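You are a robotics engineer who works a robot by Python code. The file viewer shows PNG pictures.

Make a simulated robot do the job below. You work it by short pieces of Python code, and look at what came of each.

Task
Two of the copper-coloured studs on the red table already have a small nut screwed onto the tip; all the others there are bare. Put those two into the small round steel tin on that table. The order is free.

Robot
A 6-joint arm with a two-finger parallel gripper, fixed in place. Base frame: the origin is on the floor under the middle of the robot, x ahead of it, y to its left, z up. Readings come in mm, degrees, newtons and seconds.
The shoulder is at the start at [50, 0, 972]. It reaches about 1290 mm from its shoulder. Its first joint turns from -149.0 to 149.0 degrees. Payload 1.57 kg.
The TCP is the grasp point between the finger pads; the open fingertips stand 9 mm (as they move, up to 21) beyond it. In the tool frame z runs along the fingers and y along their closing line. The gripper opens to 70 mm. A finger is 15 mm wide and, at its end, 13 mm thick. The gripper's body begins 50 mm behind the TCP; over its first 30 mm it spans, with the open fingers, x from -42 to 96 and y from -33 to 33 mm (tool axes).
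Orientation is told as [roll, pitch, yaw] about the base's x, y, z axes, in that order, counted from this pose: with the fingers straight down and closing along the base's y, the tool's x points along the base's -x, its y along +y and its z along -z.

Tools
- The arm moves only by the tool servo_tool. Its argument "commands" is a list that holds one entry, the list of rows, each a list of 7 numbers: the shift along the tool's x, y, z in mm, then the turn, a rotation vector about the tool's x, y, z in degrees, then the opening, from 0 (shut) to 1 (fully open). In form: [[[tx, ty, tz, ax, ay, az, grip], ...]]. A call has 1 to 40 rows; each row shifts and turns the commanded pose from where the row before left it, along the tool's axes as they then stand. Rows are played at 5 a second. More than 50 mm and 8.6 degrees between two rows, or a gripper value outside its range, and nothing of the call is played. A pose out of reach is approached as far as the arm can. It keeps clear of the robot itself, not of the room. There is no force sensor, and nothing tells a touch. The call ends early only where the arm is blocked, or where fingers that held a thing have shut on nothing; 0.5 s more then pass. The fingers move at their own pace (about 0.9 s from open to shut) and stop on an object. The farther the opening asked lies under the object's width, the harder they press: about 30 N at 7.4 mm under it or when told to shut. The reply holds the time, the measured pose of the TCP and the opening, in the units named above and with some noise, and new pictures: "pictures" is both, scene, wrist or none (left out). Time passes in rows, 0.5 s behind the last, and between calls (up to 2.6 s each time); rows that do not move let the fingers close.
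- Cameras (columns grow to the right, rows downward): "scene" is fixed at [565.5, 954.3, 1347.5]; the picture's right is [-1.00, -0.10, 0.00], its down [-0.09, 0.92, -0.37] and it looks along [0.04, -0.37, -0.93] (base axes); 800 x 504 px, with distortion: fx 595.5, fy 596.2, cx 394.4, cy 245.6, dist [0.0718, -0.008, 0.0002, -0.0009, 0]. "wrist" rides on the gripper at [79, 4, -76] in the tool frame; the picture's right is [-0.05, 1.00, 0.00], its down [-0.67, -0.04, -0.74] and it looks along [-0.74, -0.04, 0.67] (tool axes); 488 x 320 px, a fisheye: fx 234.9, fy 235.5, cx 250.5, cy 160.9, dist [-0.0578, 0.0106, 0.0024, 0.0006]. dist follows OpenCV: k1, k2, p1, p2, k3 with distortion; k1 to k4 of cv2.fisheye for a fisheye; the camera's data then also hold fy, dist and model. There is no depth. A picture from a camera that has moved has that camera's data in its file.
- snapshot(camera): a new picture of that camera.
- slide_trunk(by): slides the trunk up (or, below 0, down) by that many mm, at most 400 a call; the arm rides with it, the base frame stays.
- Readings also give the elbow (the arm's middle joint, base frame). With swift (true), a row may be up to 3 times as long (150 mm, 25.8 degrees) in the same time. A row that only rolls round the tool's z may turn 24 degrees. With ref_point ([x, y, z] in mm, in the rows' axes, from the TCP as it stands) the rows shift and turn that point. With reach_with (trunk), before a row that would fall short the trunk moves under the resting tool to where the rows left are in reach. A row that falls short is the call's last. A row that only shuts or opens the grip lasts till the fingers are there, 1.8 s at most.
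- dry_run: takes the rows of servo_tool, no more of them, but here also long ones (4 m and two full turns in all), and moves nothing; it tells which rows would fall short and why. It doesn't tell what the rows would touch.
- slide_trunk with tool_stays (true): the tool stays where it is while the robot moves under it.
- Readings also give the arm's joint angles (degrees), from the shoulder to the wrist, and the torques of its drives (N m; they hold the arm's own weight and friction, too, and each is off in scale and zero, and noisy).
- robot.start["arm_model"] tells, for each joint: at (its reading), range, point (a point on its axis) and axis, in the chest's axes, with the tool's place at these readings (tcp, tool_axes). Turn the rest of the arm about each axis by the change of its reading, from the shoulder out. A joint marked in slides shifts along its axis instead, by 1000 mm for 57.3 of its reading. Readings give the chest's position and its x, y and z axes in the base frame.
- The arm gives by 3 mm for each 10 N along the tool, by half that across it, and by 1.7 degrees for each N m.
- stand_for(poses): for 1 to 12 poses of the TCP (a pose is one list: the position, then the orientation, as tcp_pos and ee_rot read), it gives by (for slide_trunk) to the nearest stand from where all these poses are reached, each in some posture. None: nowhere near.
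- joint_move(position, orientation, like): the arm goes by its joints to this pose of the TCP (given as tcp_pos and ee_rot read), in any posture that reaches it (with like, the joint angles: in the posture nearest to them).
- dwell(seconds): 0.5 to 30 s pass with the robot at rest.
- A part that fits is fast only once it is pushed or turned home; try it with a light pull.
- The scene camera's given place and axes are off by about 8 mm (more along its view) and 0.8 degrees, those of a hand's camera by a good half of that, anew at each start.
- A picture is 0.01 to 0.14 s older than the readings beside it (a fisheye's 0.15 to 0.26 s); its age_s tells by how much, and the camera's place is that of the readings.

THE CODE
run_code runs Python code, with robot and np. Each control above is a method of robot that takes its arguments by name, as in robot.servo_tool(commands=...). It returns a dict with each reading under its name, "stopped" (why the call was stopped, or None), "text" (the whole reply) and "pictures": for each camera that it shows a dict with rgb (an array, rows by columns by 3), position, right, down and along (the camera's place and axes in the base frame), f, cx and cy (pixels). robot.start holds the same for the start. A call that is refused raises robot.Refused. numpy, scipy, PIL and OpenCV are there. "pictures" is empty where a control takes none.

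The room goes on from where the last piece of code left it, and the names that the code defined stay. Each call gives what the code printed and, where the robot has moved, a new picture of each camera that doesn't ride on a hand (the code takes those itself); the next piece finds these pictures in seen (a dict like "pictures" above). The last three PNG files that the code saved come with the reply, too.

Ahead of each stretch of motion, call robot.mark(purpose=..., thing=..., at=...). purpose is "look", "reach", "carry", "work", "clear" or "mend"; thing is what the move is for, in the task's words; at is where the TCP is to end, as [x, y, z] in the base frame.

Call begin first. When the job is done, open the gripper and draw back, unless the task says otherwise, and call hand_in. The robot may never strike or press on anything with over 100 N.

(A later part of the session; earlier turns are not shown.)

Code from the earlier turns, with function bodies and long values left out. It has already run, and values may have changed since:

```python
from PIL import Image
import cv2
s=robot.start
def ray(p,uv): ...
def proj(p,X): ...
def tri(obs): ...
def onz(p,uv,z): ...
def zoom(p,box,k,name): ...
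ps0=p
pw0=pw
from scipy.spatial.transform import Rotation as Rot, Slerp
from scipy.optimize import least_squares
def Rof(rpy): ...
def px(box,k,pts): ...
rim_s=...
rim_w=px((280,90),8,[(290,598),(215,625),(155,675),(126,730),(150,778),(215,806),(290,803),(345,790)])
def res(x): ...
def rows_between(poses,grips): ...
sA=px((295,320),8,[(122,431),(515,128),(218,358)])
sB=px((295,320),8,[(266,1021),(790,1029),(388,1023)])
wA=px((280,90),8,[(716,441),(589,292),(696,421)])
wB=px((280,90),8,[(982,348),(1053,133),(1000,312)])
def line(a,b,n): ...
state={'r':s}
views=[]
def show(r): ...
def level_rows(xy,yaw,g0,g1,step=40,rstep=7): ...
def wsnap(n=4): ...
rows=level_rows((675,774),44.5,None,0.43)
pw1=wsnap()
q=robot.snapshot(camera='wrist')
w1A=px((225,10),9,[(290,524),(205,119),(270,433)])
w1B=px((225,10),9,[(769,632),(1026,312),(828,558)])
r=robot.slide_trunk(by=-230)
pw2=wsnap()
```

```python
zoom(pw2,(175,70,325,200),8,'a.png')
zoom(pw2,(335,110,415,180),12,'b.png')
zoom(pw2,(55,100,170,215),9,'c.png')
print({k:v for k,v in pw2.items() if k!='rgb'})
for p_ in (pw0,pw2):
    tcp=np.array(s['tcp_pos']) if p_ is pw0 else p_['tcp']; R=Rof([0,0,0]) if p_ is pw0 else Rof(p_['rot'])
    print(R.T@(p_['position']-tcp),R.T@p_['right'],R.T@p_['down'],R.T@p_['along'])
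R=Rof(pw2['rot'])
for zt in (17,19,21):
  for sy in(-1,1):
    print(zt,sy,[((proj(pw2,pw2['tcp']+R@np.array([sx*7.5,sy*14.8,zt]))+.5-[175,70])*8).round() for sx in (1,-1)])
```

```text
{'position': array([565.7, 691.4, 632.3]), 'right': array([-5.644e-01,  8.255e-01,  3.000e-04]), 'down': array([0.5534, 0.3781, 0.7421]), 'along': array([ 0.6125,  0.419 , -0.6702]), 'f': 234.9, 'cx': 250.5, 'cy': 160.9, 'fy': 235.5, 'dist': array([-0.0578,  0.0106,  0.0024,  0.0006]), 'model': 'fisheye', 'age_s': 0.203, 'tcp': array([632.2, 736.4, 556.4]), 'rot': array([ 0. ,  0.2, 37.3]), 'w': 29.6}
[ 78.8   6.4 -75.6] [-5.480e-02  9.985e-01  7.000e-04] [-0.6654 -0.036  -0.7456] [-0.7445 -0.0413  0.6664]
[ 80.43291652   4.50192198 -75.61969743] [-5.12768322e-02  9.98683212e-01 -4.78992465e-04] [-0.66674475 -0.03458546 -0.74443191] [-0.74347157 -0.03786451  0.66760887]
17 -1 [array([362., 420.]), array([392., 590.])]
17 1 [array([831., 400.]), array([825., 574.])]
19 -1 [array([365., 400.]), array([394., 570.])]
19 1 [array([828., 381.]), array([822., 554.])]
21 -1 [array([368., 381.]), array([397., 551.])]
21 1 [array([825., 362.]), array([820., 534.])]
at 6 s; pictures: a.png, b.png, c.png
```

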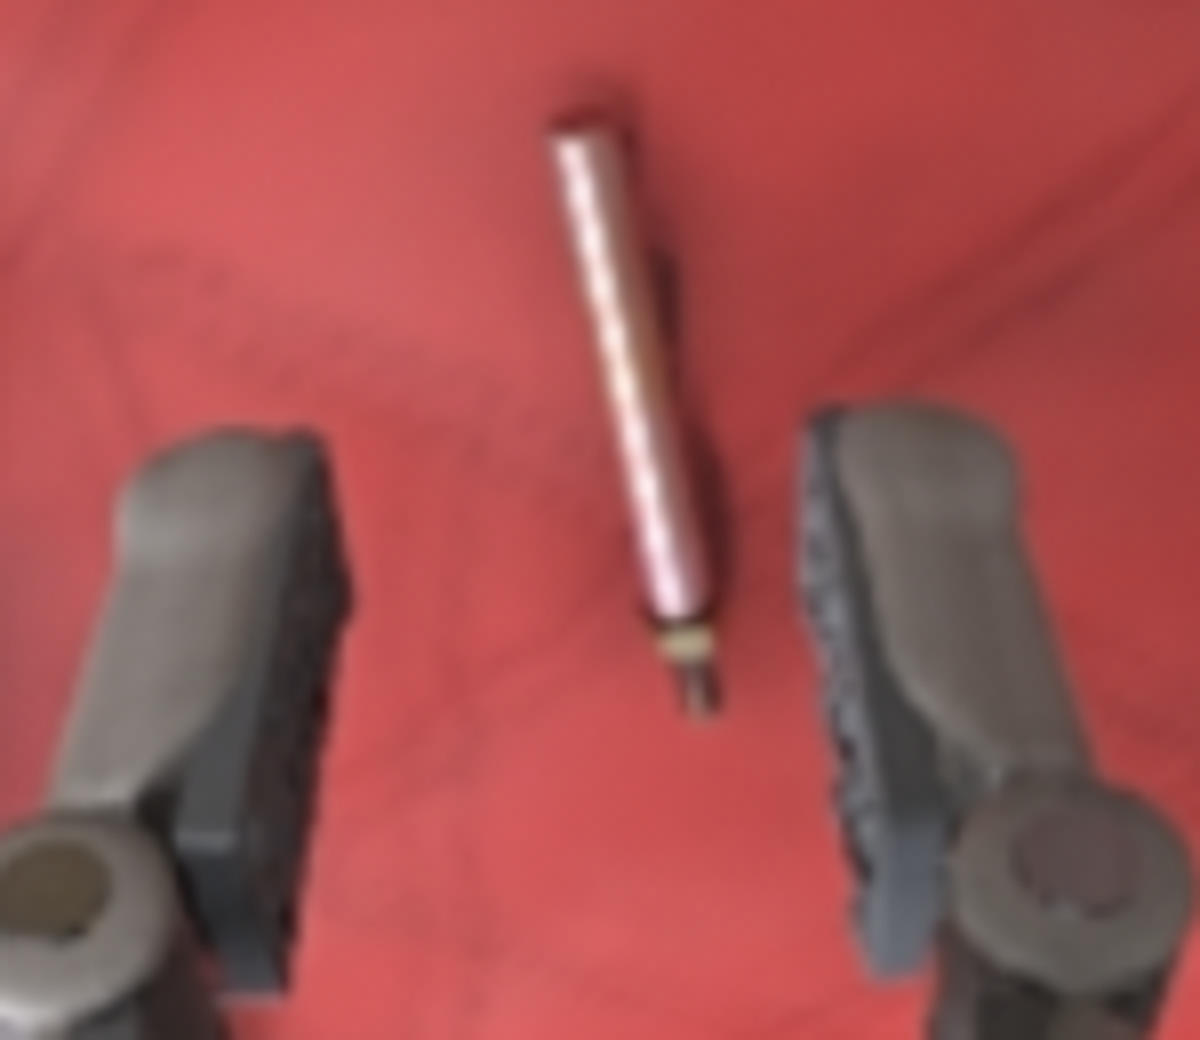

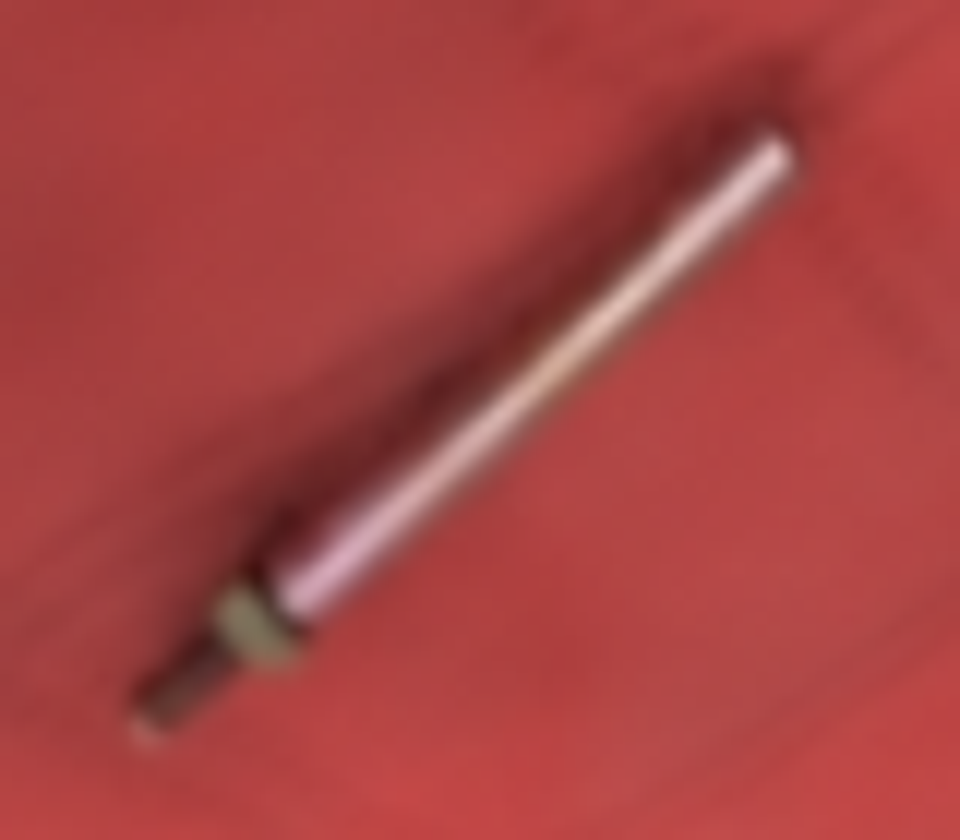

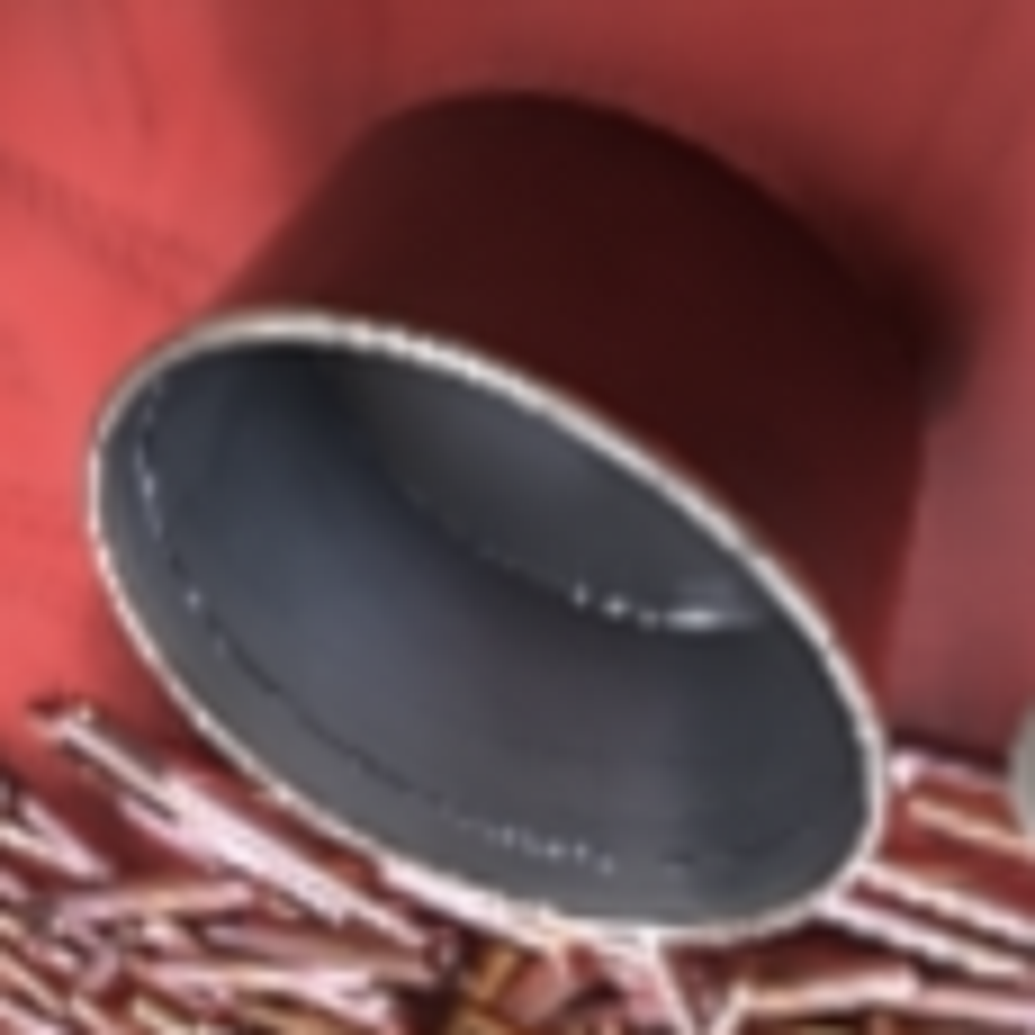

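```python
def wsnap(n=16):
    rs=[robot.snapshot(camera='wrist')['pictures']['wrist'] for _ in range(n)]
    p=dict(rs[-1])
    p['rgb']=np.mean([q['rgb'] for q in rs],0).round().astype(np.uint8)
    p['sd']=np.std([q['position'] for q in rs],0)
    for k in('position','right','down','along'): p[k]=np.mean([q[k] for q in rs],0)
    p['tcp']=np.array(state['r']['tcp_pos']);p['rot']=np.array(state['r']['ee_rot']);p['w']=state['r']['gripper_width']
    views.append(p);return p
pw2b=wsnap();print({k:v for k,v in pw2b.items() if k!='rgb'})
print({k:v for k,v in pw1.items() if k!='rgb'})
zoom(pw0,(110,125,230,275),8,'a.png')
zoom(pw0,(270,125,390,275),8,'b.png')
zoom(pw2b,(160,110,335,280),7,'c.png')
```

```text
{'position': array([565.7, 691.4, 632.3]), 'right': array([-5.644e-01,  8.255e-01,  3.000e-04]), 'down': array([0.5534, 0.3781, 0.7421]), 'along': array([ 0.6125,  0.419 , -0.6702]), 'f': 234.9, 'cx': 250.5, 'cy': 160.9, 'fy': 235.5, 'dist': array([-0.0578,  0.0106,  0.0024,  0.0006]), 'model': 'fisheye', 'age_s': 0.203, 'sd': array([1.13686838e-13, 2.27373675e-13, 0.00000000e+00]), 'tcp': array([632.2, 736.4, 556.4]), 'rot': array([ 0. ,  0.2, 37.3]), 'w': 29.6}
{'position': array([566.4, 693.7, 863.3]), 'right': array([-0.5649,  0.8251, -0.0037]), 'down': array([0.5509, 0.3806, 0.7427]), 'along': array([ 0.6142,  0.4176, -0.6696]), 'f': 234.9, 'cx': 250.5, 'cy': 160.9, 'fy': 235.5, 'dist': array([-0.0578,  0.0106,  0.0024,  0.0006]), 'model': 'fisheye', 'age_s': 0.201, 'tcp': array([631.8, 736.1, 785.8]), 'rot': array([-0.1,  0.1, 37.4]), 'w': 29.6}
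at 6 s; pictures: a.png, b.png, c.png
```

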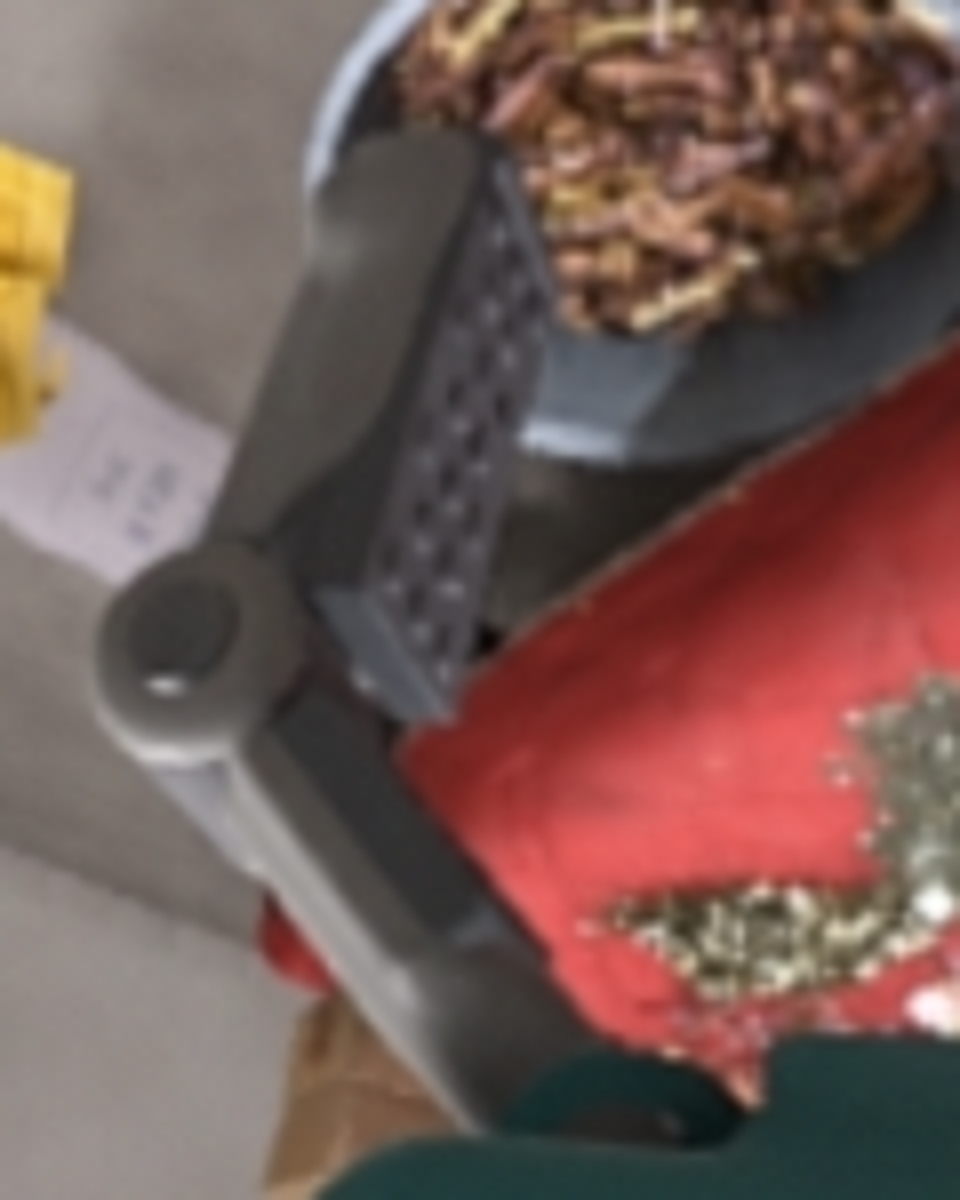

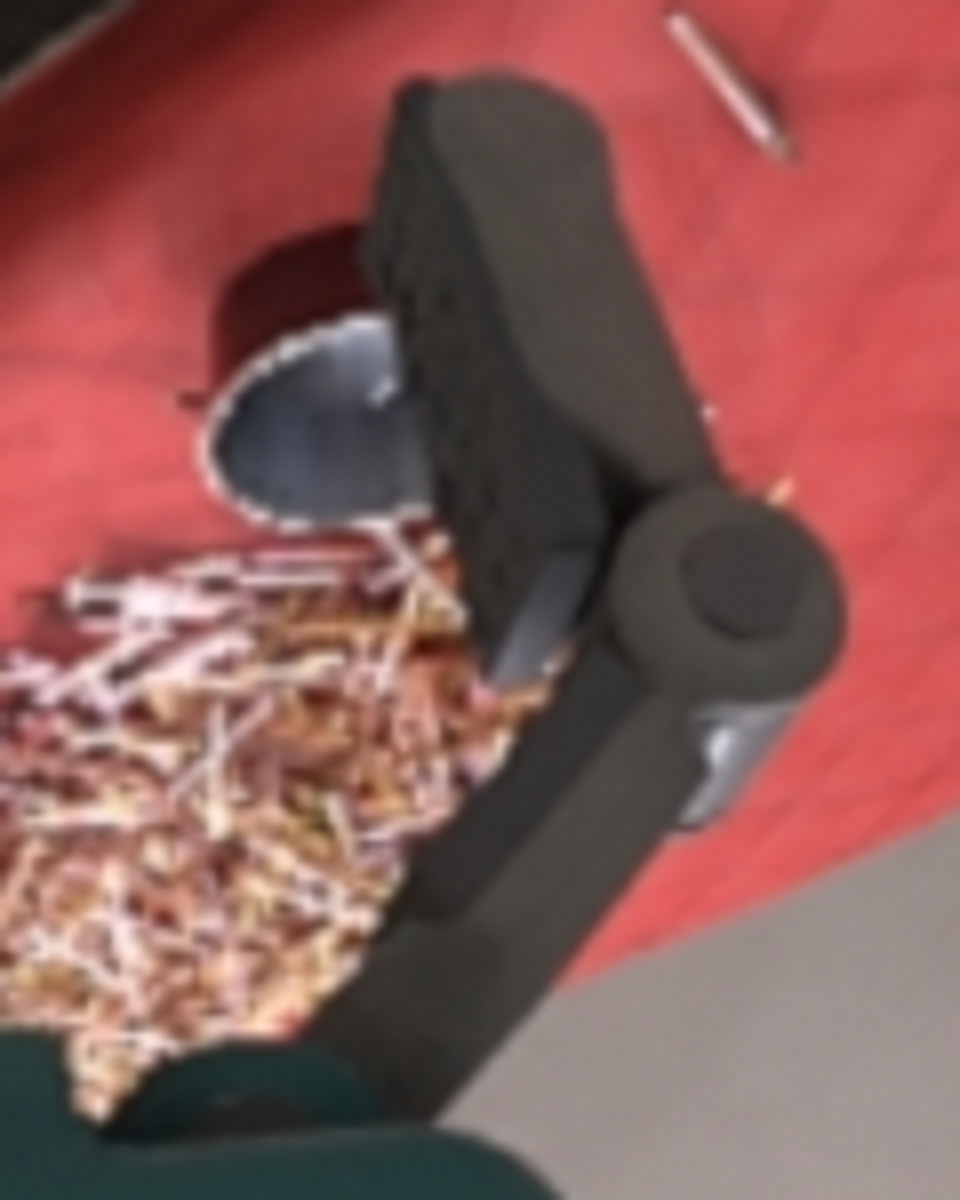

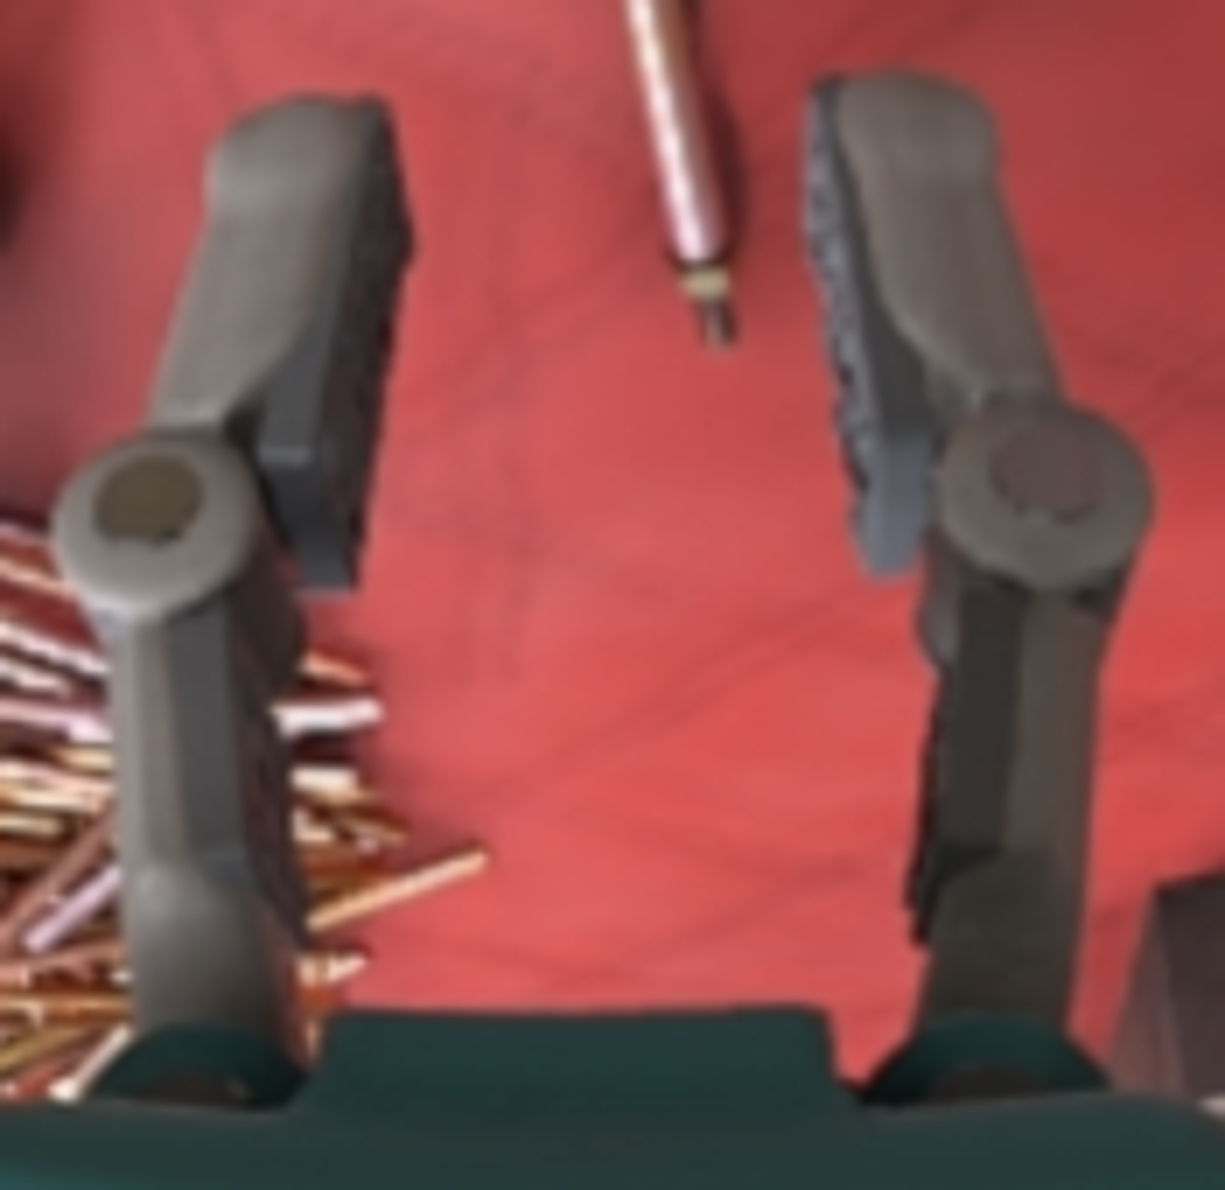

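```python
pw0['tcp']=np.array(s['tcp_pos']);pw0['rot']=np.array([0,0,0.]);pw0['w']=69.8
Rc0=np.array([[-0.053,0.9986,0.0],[-0.666,-0.0353,-0.745],[-0.744,-0.0396,0.667]]).T
u_,_,v_=np.linalg.svd(Rc0);Rc0=u_@v_
tc0=np.array([79,4,-76.])
def wcam(p,e,d=np.zeros(6),tool=False):
    Rc=Rot.from_rotvec(e[3:6],degrees=True).as_matrix()@Rc0; tc=tc0+e[:3]
    if tool: R=np.eye(3);t=np.zeros(3)
    else: R=Rot.from_rotvec(d[3:],degrees=True).as_matrix()@Rof(p['rot']);t=p['tcp']+d[:3]
    q=dict(p);M=R@Rc;q['position']=t+R@tc;q['right'],q['down'],q['along']=M.T;return q
def scam(e,p=None):
    p=ps0 if p is None else p
    q=dict(p);M=Rot.from_rotvec(e[3:6],degrees=True).as_matrix()@np.array([ps0['right'],ps0['down'],ps0['along']]).T
    q['position']=ps0['position']+e[:3];q['right'],q['down'],q['along']=M.T;return q
# points: tip, end, nut centre
obs={'s':np.vstack([sA[:2],px((295,320),8,[(204,372)]),sB[:2],px((295,320),8,[(369,1022)])]),
 0:np.vstack([wA[:2],px((280,90),8,[(702,427)]),wB[:2],px((280,90),8,[(995,322)])]),
 1:np.vstack([w1A[:2],px((225,10),9,[(275,451)]),w1B[:2],px((225,10),9,[(818,570)])]),
 2:np.vstack([px((175,70),8,[(702,715),(586,122),(686,637)]),px((335,110),12,[(140,730),(785,145),(262,620)])])}
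rims={'s':rim_s,0:rim_w,
 1:px((125,25),12,[(460,203),(600,243),(720,330),(790,440),(818,560),(780,705),(690,795),(560,848),(340,822),(215,740),(140,605),(126,490),(180,345),(290,243)]),
 2:px((55,100),9,[(290,324),(450,358),(600,438),(730,535),(830,650),(878,775),(830,895),(720,935),(560,925),(330,828),(205,725),(120,595),(93,480),(130,385),(200,338)])}
base2=px((55,100),9,[(400,115),(450,98),(520,92),(600,105),(700,147),(800,225),(880,320)])
fing=[(pw0,px((110,125),8,[(503,138),(560,305)]),px((270,125),8,[(400,80),(357,250)])),(pw2,px((160,110),7,[(385,97),(416,238)]),px((160,110),7,[(812,78),(803,222)]))]
W=[pw0,pw1,pw2]
def unpack(x):
    return x[:6],x[6:12],x[12:30].reshape(6,3),x[30:36],x[36:38],x[38:].reshape(-1,6)
def circ_res(c,pts,cx,cy,z,rad):
    P=onz(c,pts,z);v=P[:,:2]-[cx,cy];n=np.linalg.norm(v,axis=1,keepdims=True);u=v/n
    Q=np.c_[np.array([cx,cy])+u*rad,np.full(len(u),z)]
    a=proj(c,Q);b=proj(c,Q+np.c_[-u[:,1],u[:,0],0*u[:,0]]*.5);t=b-a;t/=np.linalg.norm(t,axis=1,keepdims=True)
    e=pts-a;return e[:,0]*t[:,1]-e[:,1]*t[:,0]
def resid(x,fw=1):
    e,es,P,T,F,D=unpack(x);r=[e[:3]/3,e[3:]/.35,es[:3]/7,es[3:]/.6,(D[:,:3]/.4).ravel(),(D[:,3:]/.1).ravel(),[(F[0]-19.5)/2,F[1]/1.0,(T[5]-T[3])/4]]
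    for k in obs:
        c=scam(es) if k=='s' else wcam(W[k],e,D[k])
        m=~np.isnan(obs[k][:,0]);r.append(((proj(c,P)-obs[k])[m]/.5).ravel())
        if k in rims: r.append(circ_res(c,rims[k],*T[:4])/.4)
        if k==2: r.append(circ_res(c,base2,T[0],T[1],T[4],T[5])/.7)
    for (p_,l,rr),zt in zip(fing,(9,F[0])):
        c=wcam(p_,e,tool=True);h=p_['w']/2+F[1]
        r.append(fw*(proj(c,[[7.5,-h,zt],[-7.5,-h,zt],[7.5,h,zt],[-7.5,h,zt]])-np.vstack([l,rr])).ravel()/1.0)
    return np.concatenate(r)
x0=np.r_[np.zeros(12),715,808,454,650,744,454,700,795,454,675,910,454,580,900,454,655,907,454,775,665,510,54,450,52,19.5,0,np.zeros(18)]
np.set_printoptions(suppress=True,precision=2,linewidth=150)
for fw in (0,1):
    f=least_squares(resid,x0,args=(fw,));sd=np.sqrt(np.diag(np.linalg.inv(f.jac.T@f.jac)))
    print('fw',fw,'rms',np.sqrt(np.mean(f.fun**2)))
    for a,b in zip(unpack(f.x)[:5],unpack(sd)):print(a,'+-',b.ravel()[:6])
print(f.fun[-16:])
```

```text
fw 0 rms 0.5900781690804995
[ 2.7   3.48  1.41 -0.46  0.11 -0.11] +- [2.17 2.14 2.8  0.13 0.13 0.25]
[ 1.93 -1.78  7.42  0.   -0.08  0.34] +- [5.24 5.11 3.92 0.33 0.34 0.29]
[[709.68 810.43 458.03]
 [644.18 746.48 456.6 ]
 [696.28 798.01 461.44]
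 [667.85 909.61 458.03]
 [575.28 901.34 457.85]
 [649.75 907.69 458.29]] +- [2.32 2.54 3.21 2.28 2.35 3.31]
[780.74 660.82 502.79  54.4  455.61  47.85] +- [2.55 2.77 3.   0.22 3.54 1.44]
[19.5 -0. ] +- [2. 1.]
fw 1 rms 0.6219473481781297
[ 2.11  2.    3.85 -0.51  0.1  -0.08] +- [1.01 0.4  1.02 0.12 0.12 0.18]
[ 2.76 -2.37  5.78  0.02 -0.11  0.32] +- [5.19 5.01 3.22 0.33 0.33 0.24]
[[711.2  809.84 455.32]
 [645.6  745.84 453.81]
 [697.78 797.41 458.72]
 [669.34 909.16 455.4 ]
 [576.65 900.92 455.23]
 [651.22 907.24 455.66]] +- [1.3  1.13 1.73 1.21 0.91 1.93]
[782.3  659.98 500.03  54.47 452.8   47.92] +- [1.38 1.01 1.4  0.2  2.34 1.44]
[21.03  0.7 ] +- [0.56 0.36]
[ 0.03 -0.22  0.69 -0.8  -0.69  0.33  0.35  0.51 -0.18 -0.29 -0.43  0.61 -0.29 -0.55  0.47  0.4 ]
at 6 s; pictures: none, as the robot has not moved
```

```python
e,es,P,T,F,D=unpack(f.x);xbest=f.x.copy()
ct=wcam(pw0,e,tool=True)
def onx(c,uv,x):
    d=ray(c,uv);return c['position']+d*((x-c['position'][0])/d[...,0:1])
for xx in (7.5,9,10.5):
    print(xx,onx(ct,np.vstack([px((110,125),8,[(178,618)]),px((270,125),8,[(747,575)]),px((160,110),7,[(150,497),(1045,472)])]),xx).ravel())
print(onx(ct,px((160,110),7,[(180,1115),(1000,1105)]),13))
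print('pad top',onx(ct,px((160,110),7,[(312,457),(875,432)]),7.5),onx(ct,px((160,110),7,[(355,590),(868,577)]),-7.5))
midA=(P[0]+P[1])/2;yawA=np.degrees(np.arctan2(*(P[0]-P[1])[[1,0]]));print(midA,yawA,np.linalg.norm(P[0]-P[1]),np.linalg.norm(P[3]-P[4]))
def band(rows):
    ok=[]
    for dz in np.arange(-3,3.01,.25):
        rr=[list(q) for q in rows];rr[0][2]+=float(dz)
        if 'every row' in robot.dry_run(commands=[rr])['text']: ok.append(float(dz))
    return ok
rows=level_rows(midA,yawA,None,0.43);print(np.round(rows,1));print(band(rows))
```

```text
7.5 [  7.5  -47.26 -26.13   7.5   47.05 -27.14   7.5  -26.2  -15.22   7.5   26.09 -15.81]
9 [  9.   -46.18 -27.07   9.    46.21 -28.06   9.   -25.55 -16.38   9.    25.68 -16.96]
10.5 [ 10.5  -45.09 -28.01  10.5   45.37 -28.98  10.5  -24.89 -17.54  10.5   25.27 -18.11]
[[ 13.   -17.34 -53.97]
 [ 13.    18.   -53.91]]
pad top [[  7.5  -16.46 -12.53]
 [  7.5   16.52 -12.27]] [[ -7.5  -16.77 -11.84]
 [ -7.5   17.02 -12.21]]
[678.4  777.84 454.56] 44.29348175071407 91.6503971528547 93.05585461916912
[[-16.    1.3   0.    0.    0.   -1.8   0.4]
 [-29.8   1.4   0.    0.    0.   -3.4   0.4]
 [-16.1  -0.2   0.    0.    0.   -1.8   0.4]]
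[-2.0, -1.75, -1.5, -1.25, -1.0, -0.75, -0.5, -0.25, 0.0, 0.25, 0.5, 0.75, 1.0, 1.25, 1.5, 1.75, 2.0, 2.25]
at 6 s; pictures: scene
```

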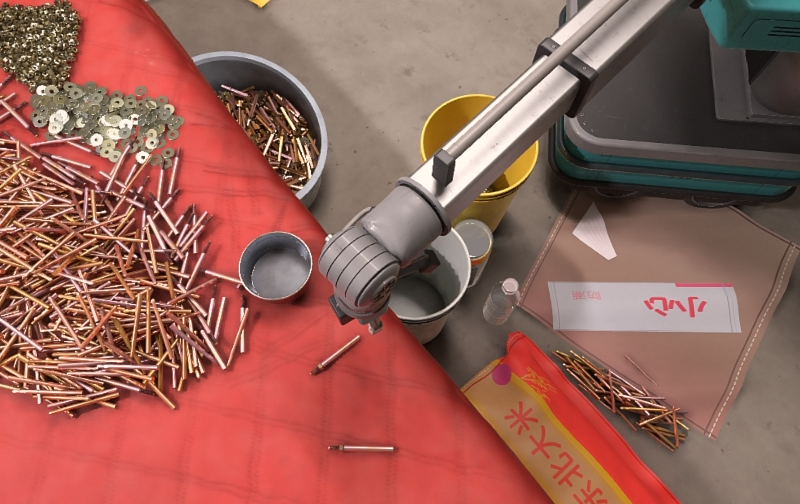

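```python
def level(xy,yaw,g,step=30,g0=None,rstep=7):
    rows=level_rows(xy,yaw,g0,g,step,rstep)
    d=robot.dry_run(commands=[rows])['text']
    assert 'every row' in d,d
    r=robot.servo_tool(commands=[rows]);show(r)
    short='out of reach' in r['text']
    if short: print(r['text'])
    return not short and r['stopped'] is None
def toz(z):
    r=robot.slide_trunk(by=float(z-state['r']['tcp_pos'][2]));show(r);return r
robot.mark(purpose='reach',thing='first stud with a nut',at=[678,778,473])
if level(midA,yawA,0.43,step=22):
    pw3=wsnap(4)
    toz(492)
    pw4=wsnap(4)
    zoom(pw3,(0,0,488,320),3,'a.png');zoom(pw4,(0,0,488,320),3,'b.png')
```

```text
{'stopped': None, 'clock': 7.2, 'tcp_pos': [676.7, 778.0, 555.8], 'ee_rot': [0.2, 0.2, 44.6], 'gripper_width': 29.6, 'joint angles': [-51.1, 0.0, 15.5, 14.3, 0.2, -90.2, 6.4], 'joint torques': [-0.23, -0.04, -0.69, -0.72, -0.07, -0.08, 0.0], 'chest position': [-0.1, -0.9, 742.5]}
{'stopped': None, 'clock': 8.5, 'tcp_pos': [678.0, 778.6, 492.1], 'ee_rot': [0.2, 0.2, 44.6], 'gripper_width': 29.6, 'joint angles': [-51.1, 0.0, 15.5, 14.3, 0.2, -90.1, 6.5], 'joint torques': [0.09, -0.03, -0.31, -0.28, 0.0, -0.05, -0.01], 'chest position': [1.4, -0.3, 678.1]}
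at 8 s; pictures: scene, a.png, b.png
```

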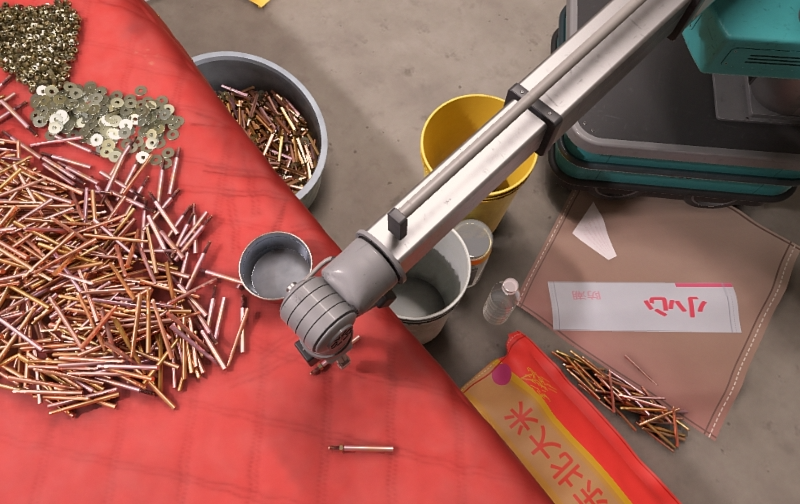

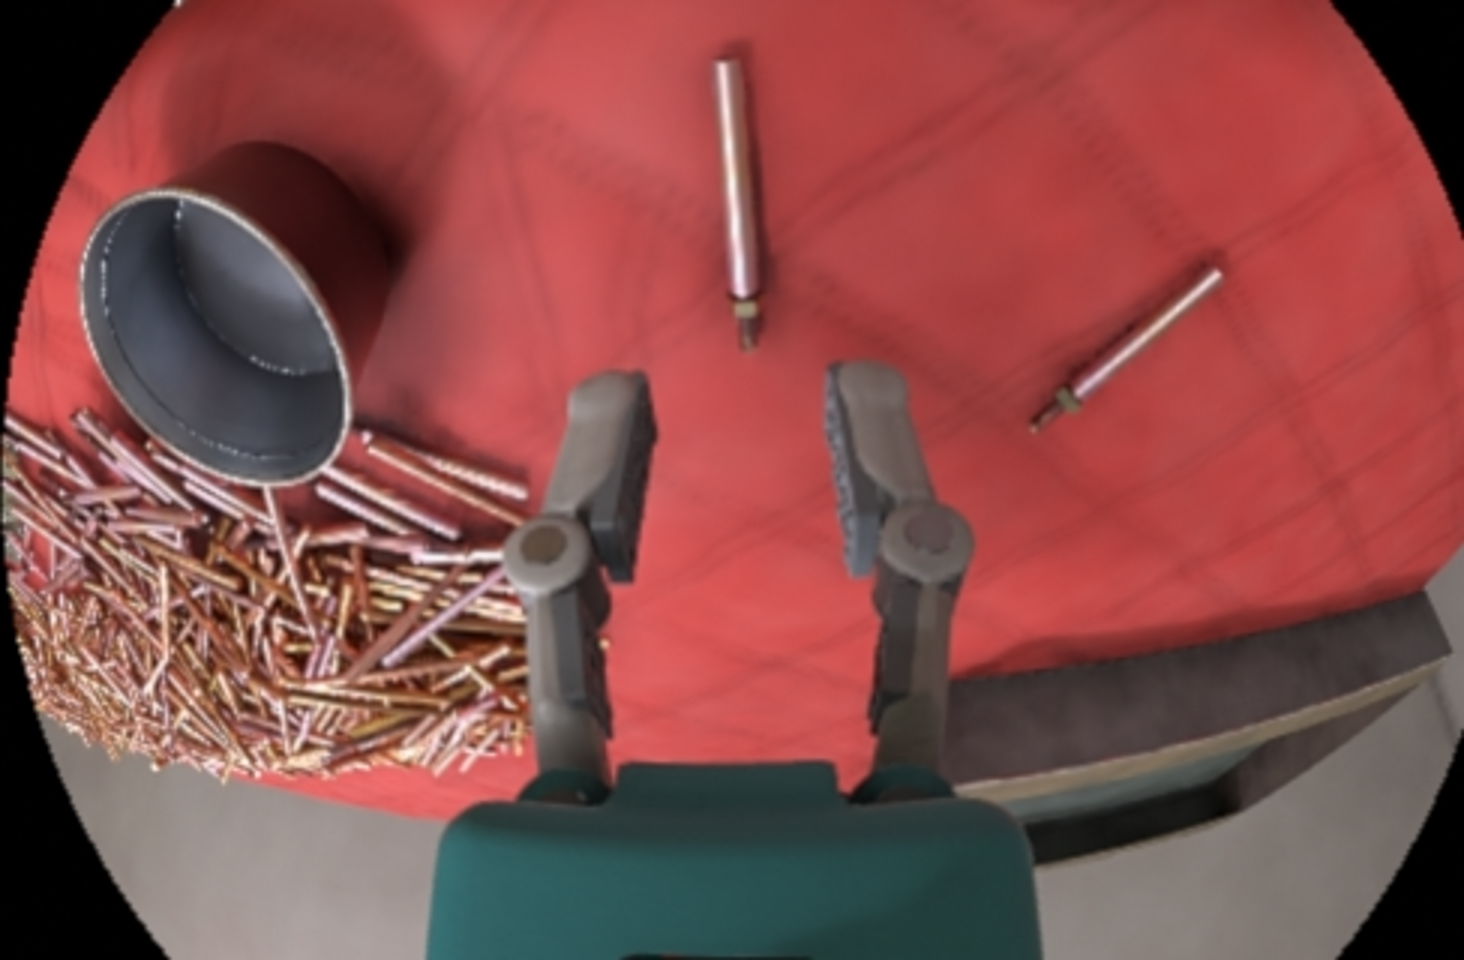

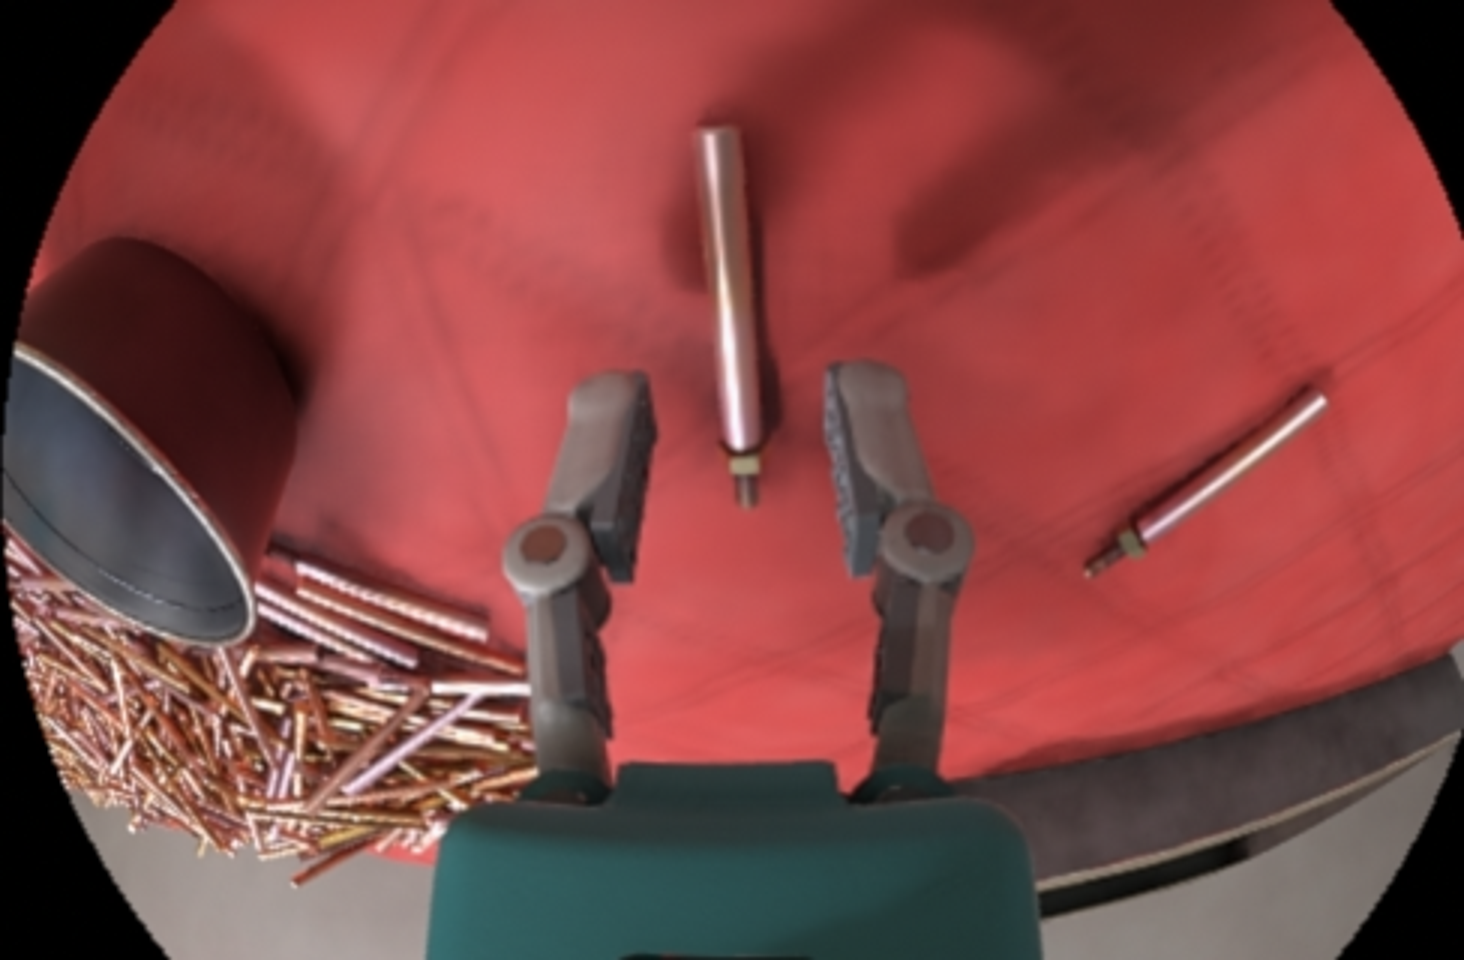

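```python
def mosaic(items,name,k=10,h=16):
    # items: (picture, centre uv) ; marks centre with small cross
    tiles=[]
    for p_,uv in items:
        c=np.round(uv).astype(int);box=(c[0]-h,c[1]-h,c[0]+h,c[1]+h)
        t=np.array(Image.fromarray(p_['rgb']).crop(box).resize((2*h*k,2*h*k),Image.BICUBIC))
        q=((np.array(uv)+.5-box[:2])*k).round().astype(int)
        cv2.circle(t,tuple(map(int,q)),3,(0,255,0),-1);tiles.append(t)
    n=6;tiles+= [tiles[0]*0]*((-len(tiles))%n)
    Image.fromarray(np.vstack([np.hstack(tiles[i:i+n]) for i in range(0,len(tiles),n)])).save(name)
obs[3]=px((0,0),3,[(749,349),(728,59),(746,307),(1032,429),(1219,272),(1069,400)])
obs[4]=px((0,0),3,[(747,503),(718,121),(745,460),(1086,574),(1322,394),(1131,541)])
rims[3]=px((0,0),3,[(165,192),(230,211),(290,266),(328,330),(347,400),(335,452),(280,481),(200,462),(135,412),(97,350),(84,285),(100,225)])
rims[4]=px((0,0),3,[(20,350),(90,397),(158,468),(215,537),(248,597),(240,638),(200,643),(130,620),(60,574)])
W=[pw0,pw1,pw2,pw3,pw4]
def resid2(x):
    return np.r_[resid(x),(x[36]-19.9)/.4]
f=least_squares(resid2,np.r_[xbest,np.zeros(12)]);sd=np.sqrt(np.diag(np.linalg.inv(f.jac.T@f.jac)))
print('rms',np.sqrt(np.mean(f.fun**2)))
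for a,b in zip(unpack(f.x),unpack(sd)):print(a,'+-',b.ravel()[:6])
e,es,P,T,F,D=unpack(f.x);xbest=f.x.copy()
mosaic([(W[k],proj(wcam(W[k],e,D[k]),P[i])) for k in (1,2,3,4) for i in range(6)],'a.png',k=8,h=15)
```

```text
rms 0.8443198112847385
[ 2.13  2.09  3.69 -0.35  0.05 -0.21] +- [0.94 0.35 1.   0.09 0.09 0.16]
[ 2.46 -1.51  8.06  0.01 -0.1   0.69] +- [5.15 4.95 2.97 0.32 0.33 0.21]
[[712.07 811.12 454.57]
 [646.56 746.78 452.95]
 [698.79 798.65 458.02]
 [669.23 910.26 454.9 ]
 [576.68 901.68 453.77]
 [651.23 908.4  454.61]] +- [1.   0.92 1.39 0.93 0.71 1.68]
[784.45 661.24 499.61  54.61 452.41  48.37] +- [1.13 0.86 1.17 0.16 2.21 1.44]
[20.32  0.7 ] +- [0.32 0.34]
[[ 0.11  0.21  0.18  0.08 -0.09  0.07]
 [ 0.12  0.47  0.14  0.12 -0.05  0.13]
 [ 0.35  0.32 -0.4  -0.07  0.05  0.14]
 [-0.81 -1.24  0.56 -0.13 -0.06 -0.33]
 [ 0.23  0.25 -0.51 -0.04  0.07  0.02]] +- [0.39 0.39 0.39 0.08 0.08 0.09]
at 8 s; pictures: a.png
```

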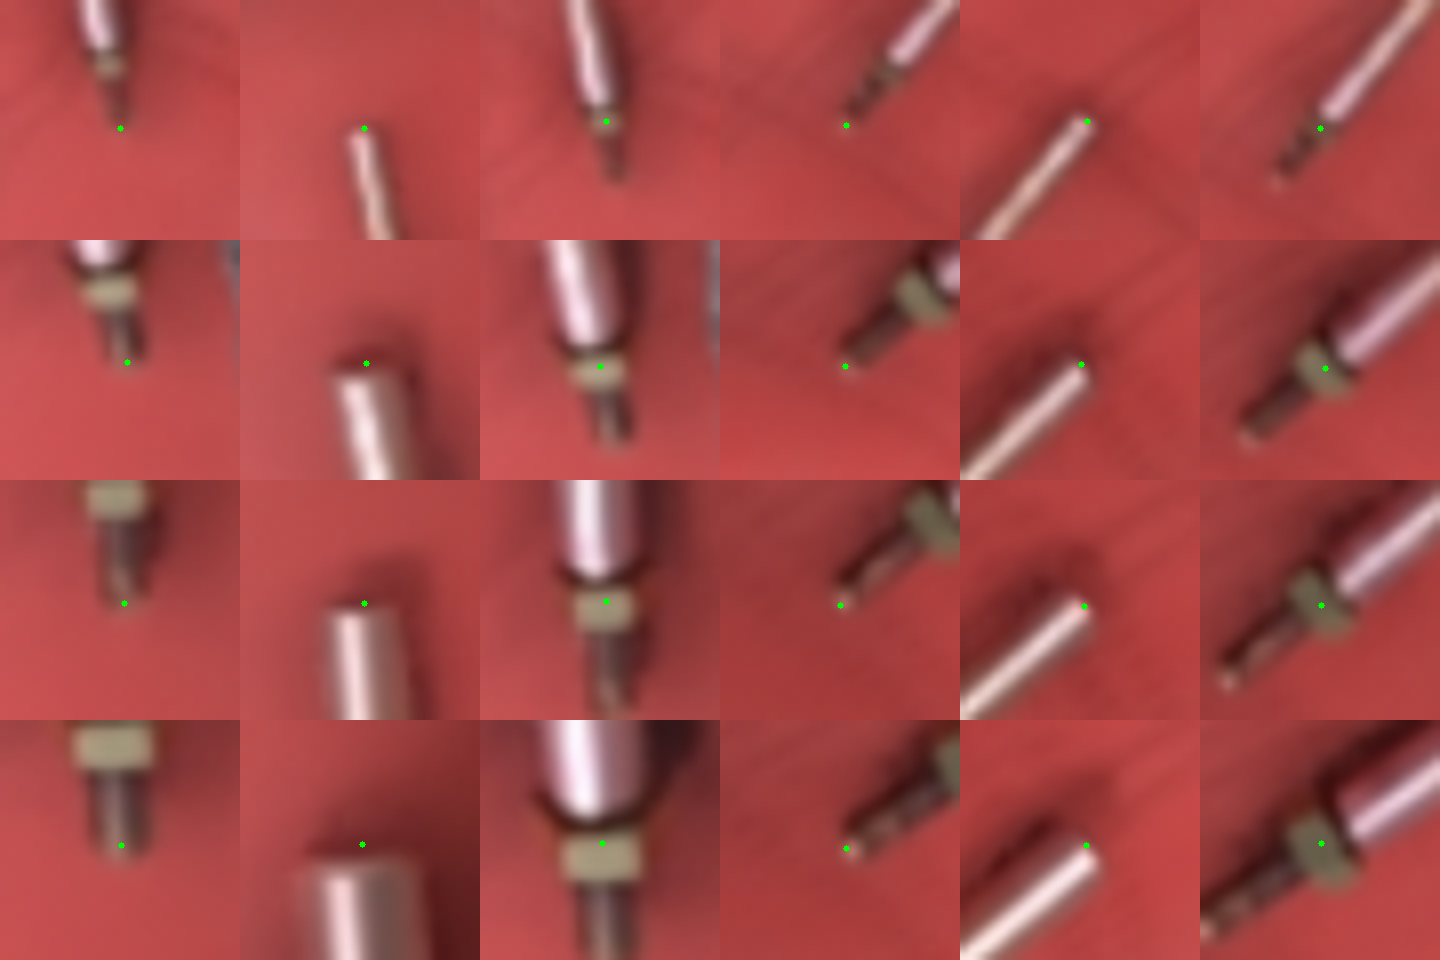

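```python
robot.mark(purpose='reach',thing='first stud with a nut',at=[678,779,471.5])
toz(471.5)
r=robot.servo_tool(commands=[[[0,0,0,0,0,0,0]]]);show(r);print(r['text'])
pw5=wsnap(4);zoom(pw5,(0,0,488,320),3,'a.png')
```

```text
{'stopped': None, 'clock': 9.4, 'tcp_pos': [677.8, 777.3, 471.8], 'ee_rot': [0.2, 0.2, 44.6], 'gripper_width': 29.6, 'joint angles': [-51.1, 0.0, 15.5, 14.3, 0.2, -90.1, 6.5], 'joint torques': [0.14, -0.03, 0.04, -0.02, 0.01, -0.04, 0.0], 'chest position': [0.1, 1.1, 658.1]}
{'stopped': None, 'clock': 10.4, 'tcp_pos': [677.8, 777.3, 471.9], 'ee_rot': [0.2, 0.2, 44.6], 'gripper_width': 8.0, 'joint angles': [-51.1, 0.0, 15.5, 14.3, 0.2, -90.2, 6.5], 'joint torques': [0.15, -0.03, -0.13, -0.08, 0.0, -0.02, 0.0], 'chest position': [0.1, 1.1, 658.1]}
clock: 10.4
tcp_pos: [677.8, 777.3, 471.9]
ee_rot: [0.2, 0.2, 44.6]
gripper_width: 8.0
joint angles: [-51.1, 0.0, 15.5, 14.3, 0.2, -90.2, 6.5]
joint torques: [0.15, -0.03, -0.13, -0.08, 0.0, -0.02, 0.0]
elbow: [617.5, 702.3, 658.5]
joints allow a turn about the tool's z of: [160.0, -170.0]
trunk travel left (down, up): [-153.0, 817.0]
chest position: [0.1, 1.1, 658.1]
chest axes: [[1.0, 0.0, -0.0001], [0.0, 1.0, -0.0001], [0.0001, 0.0001, 1.0]]
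at 10 s; pictures: scene, a.png
```

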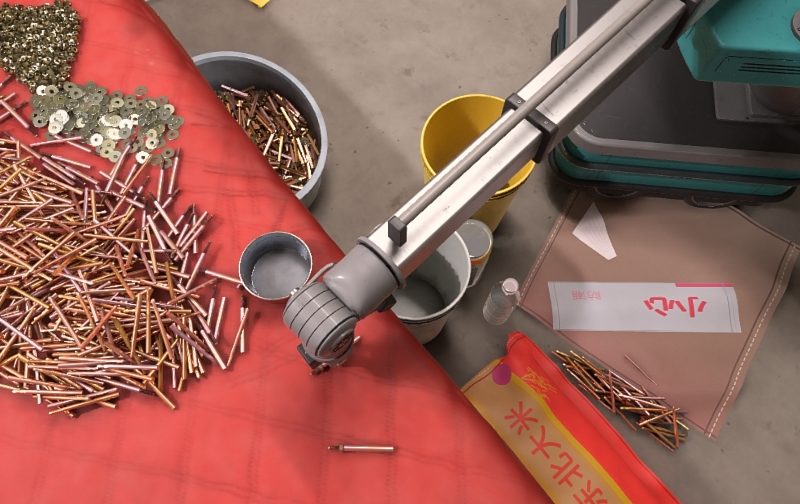

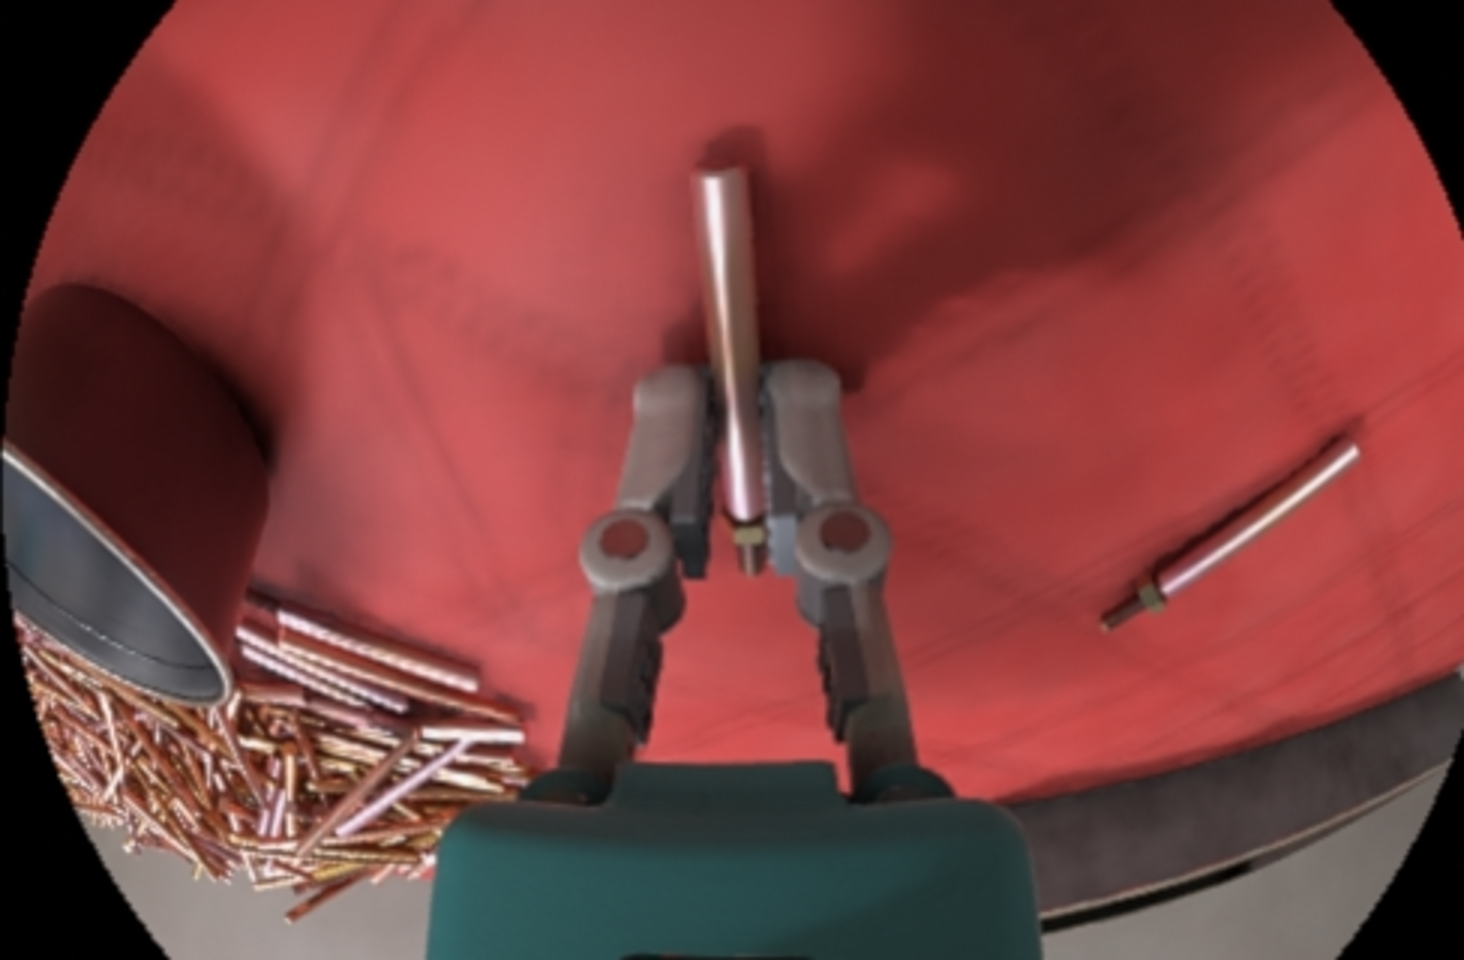

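```python
robot.mark(purpose='carry',thing='first stud with a nut',at=[783,660,478])
toz(550)
pw6=wsnap(4);zoom(pw6,(0,0,488,320),2,'a.png')
if state['r']['gripper_width']>6:
    level((783,659.7),44.5,0,step=28)
    pw7=wsnap(4);zoom(pw7,(100,0,400,260),4,'b.png')
```

```text
{'stopped': None, 'clock': 11.8, 'tcp_pos': [678.1, 777.8, 550.5], 'ee_rot': [0.1, 0.2, 44.6], 'gripper_width': 8.0, 'joint angles': [-51.1, 0.0, 15.5, 14.3, 0.1, -90.2, 6.5], 'joint torques': [0.01, -0.03, 0.02, -0.07, 0.01, -0.02, 0.0], 'chest position': [-0.0, -0.3, 737.1]}
{'stopped': None, 'clock': 14.0, 'tcp_pos': [782.3, 659.9, 550.0], 'ee_rot': [0.2, 0.2, 44.6], 'gripper_width': 8.0, 'joint angles': [-41.9, 0.0, 15.1, 13.9, 0.2, -90.2, -2.7], 'joint torques': [0.29, -0.02, 0.26, 0.18, -0.06, -0.02, -0.02], 'chest position': [-0.0, -0.3, 737.1]}
at 14 s; pictures: scene, a.png, b.png
```

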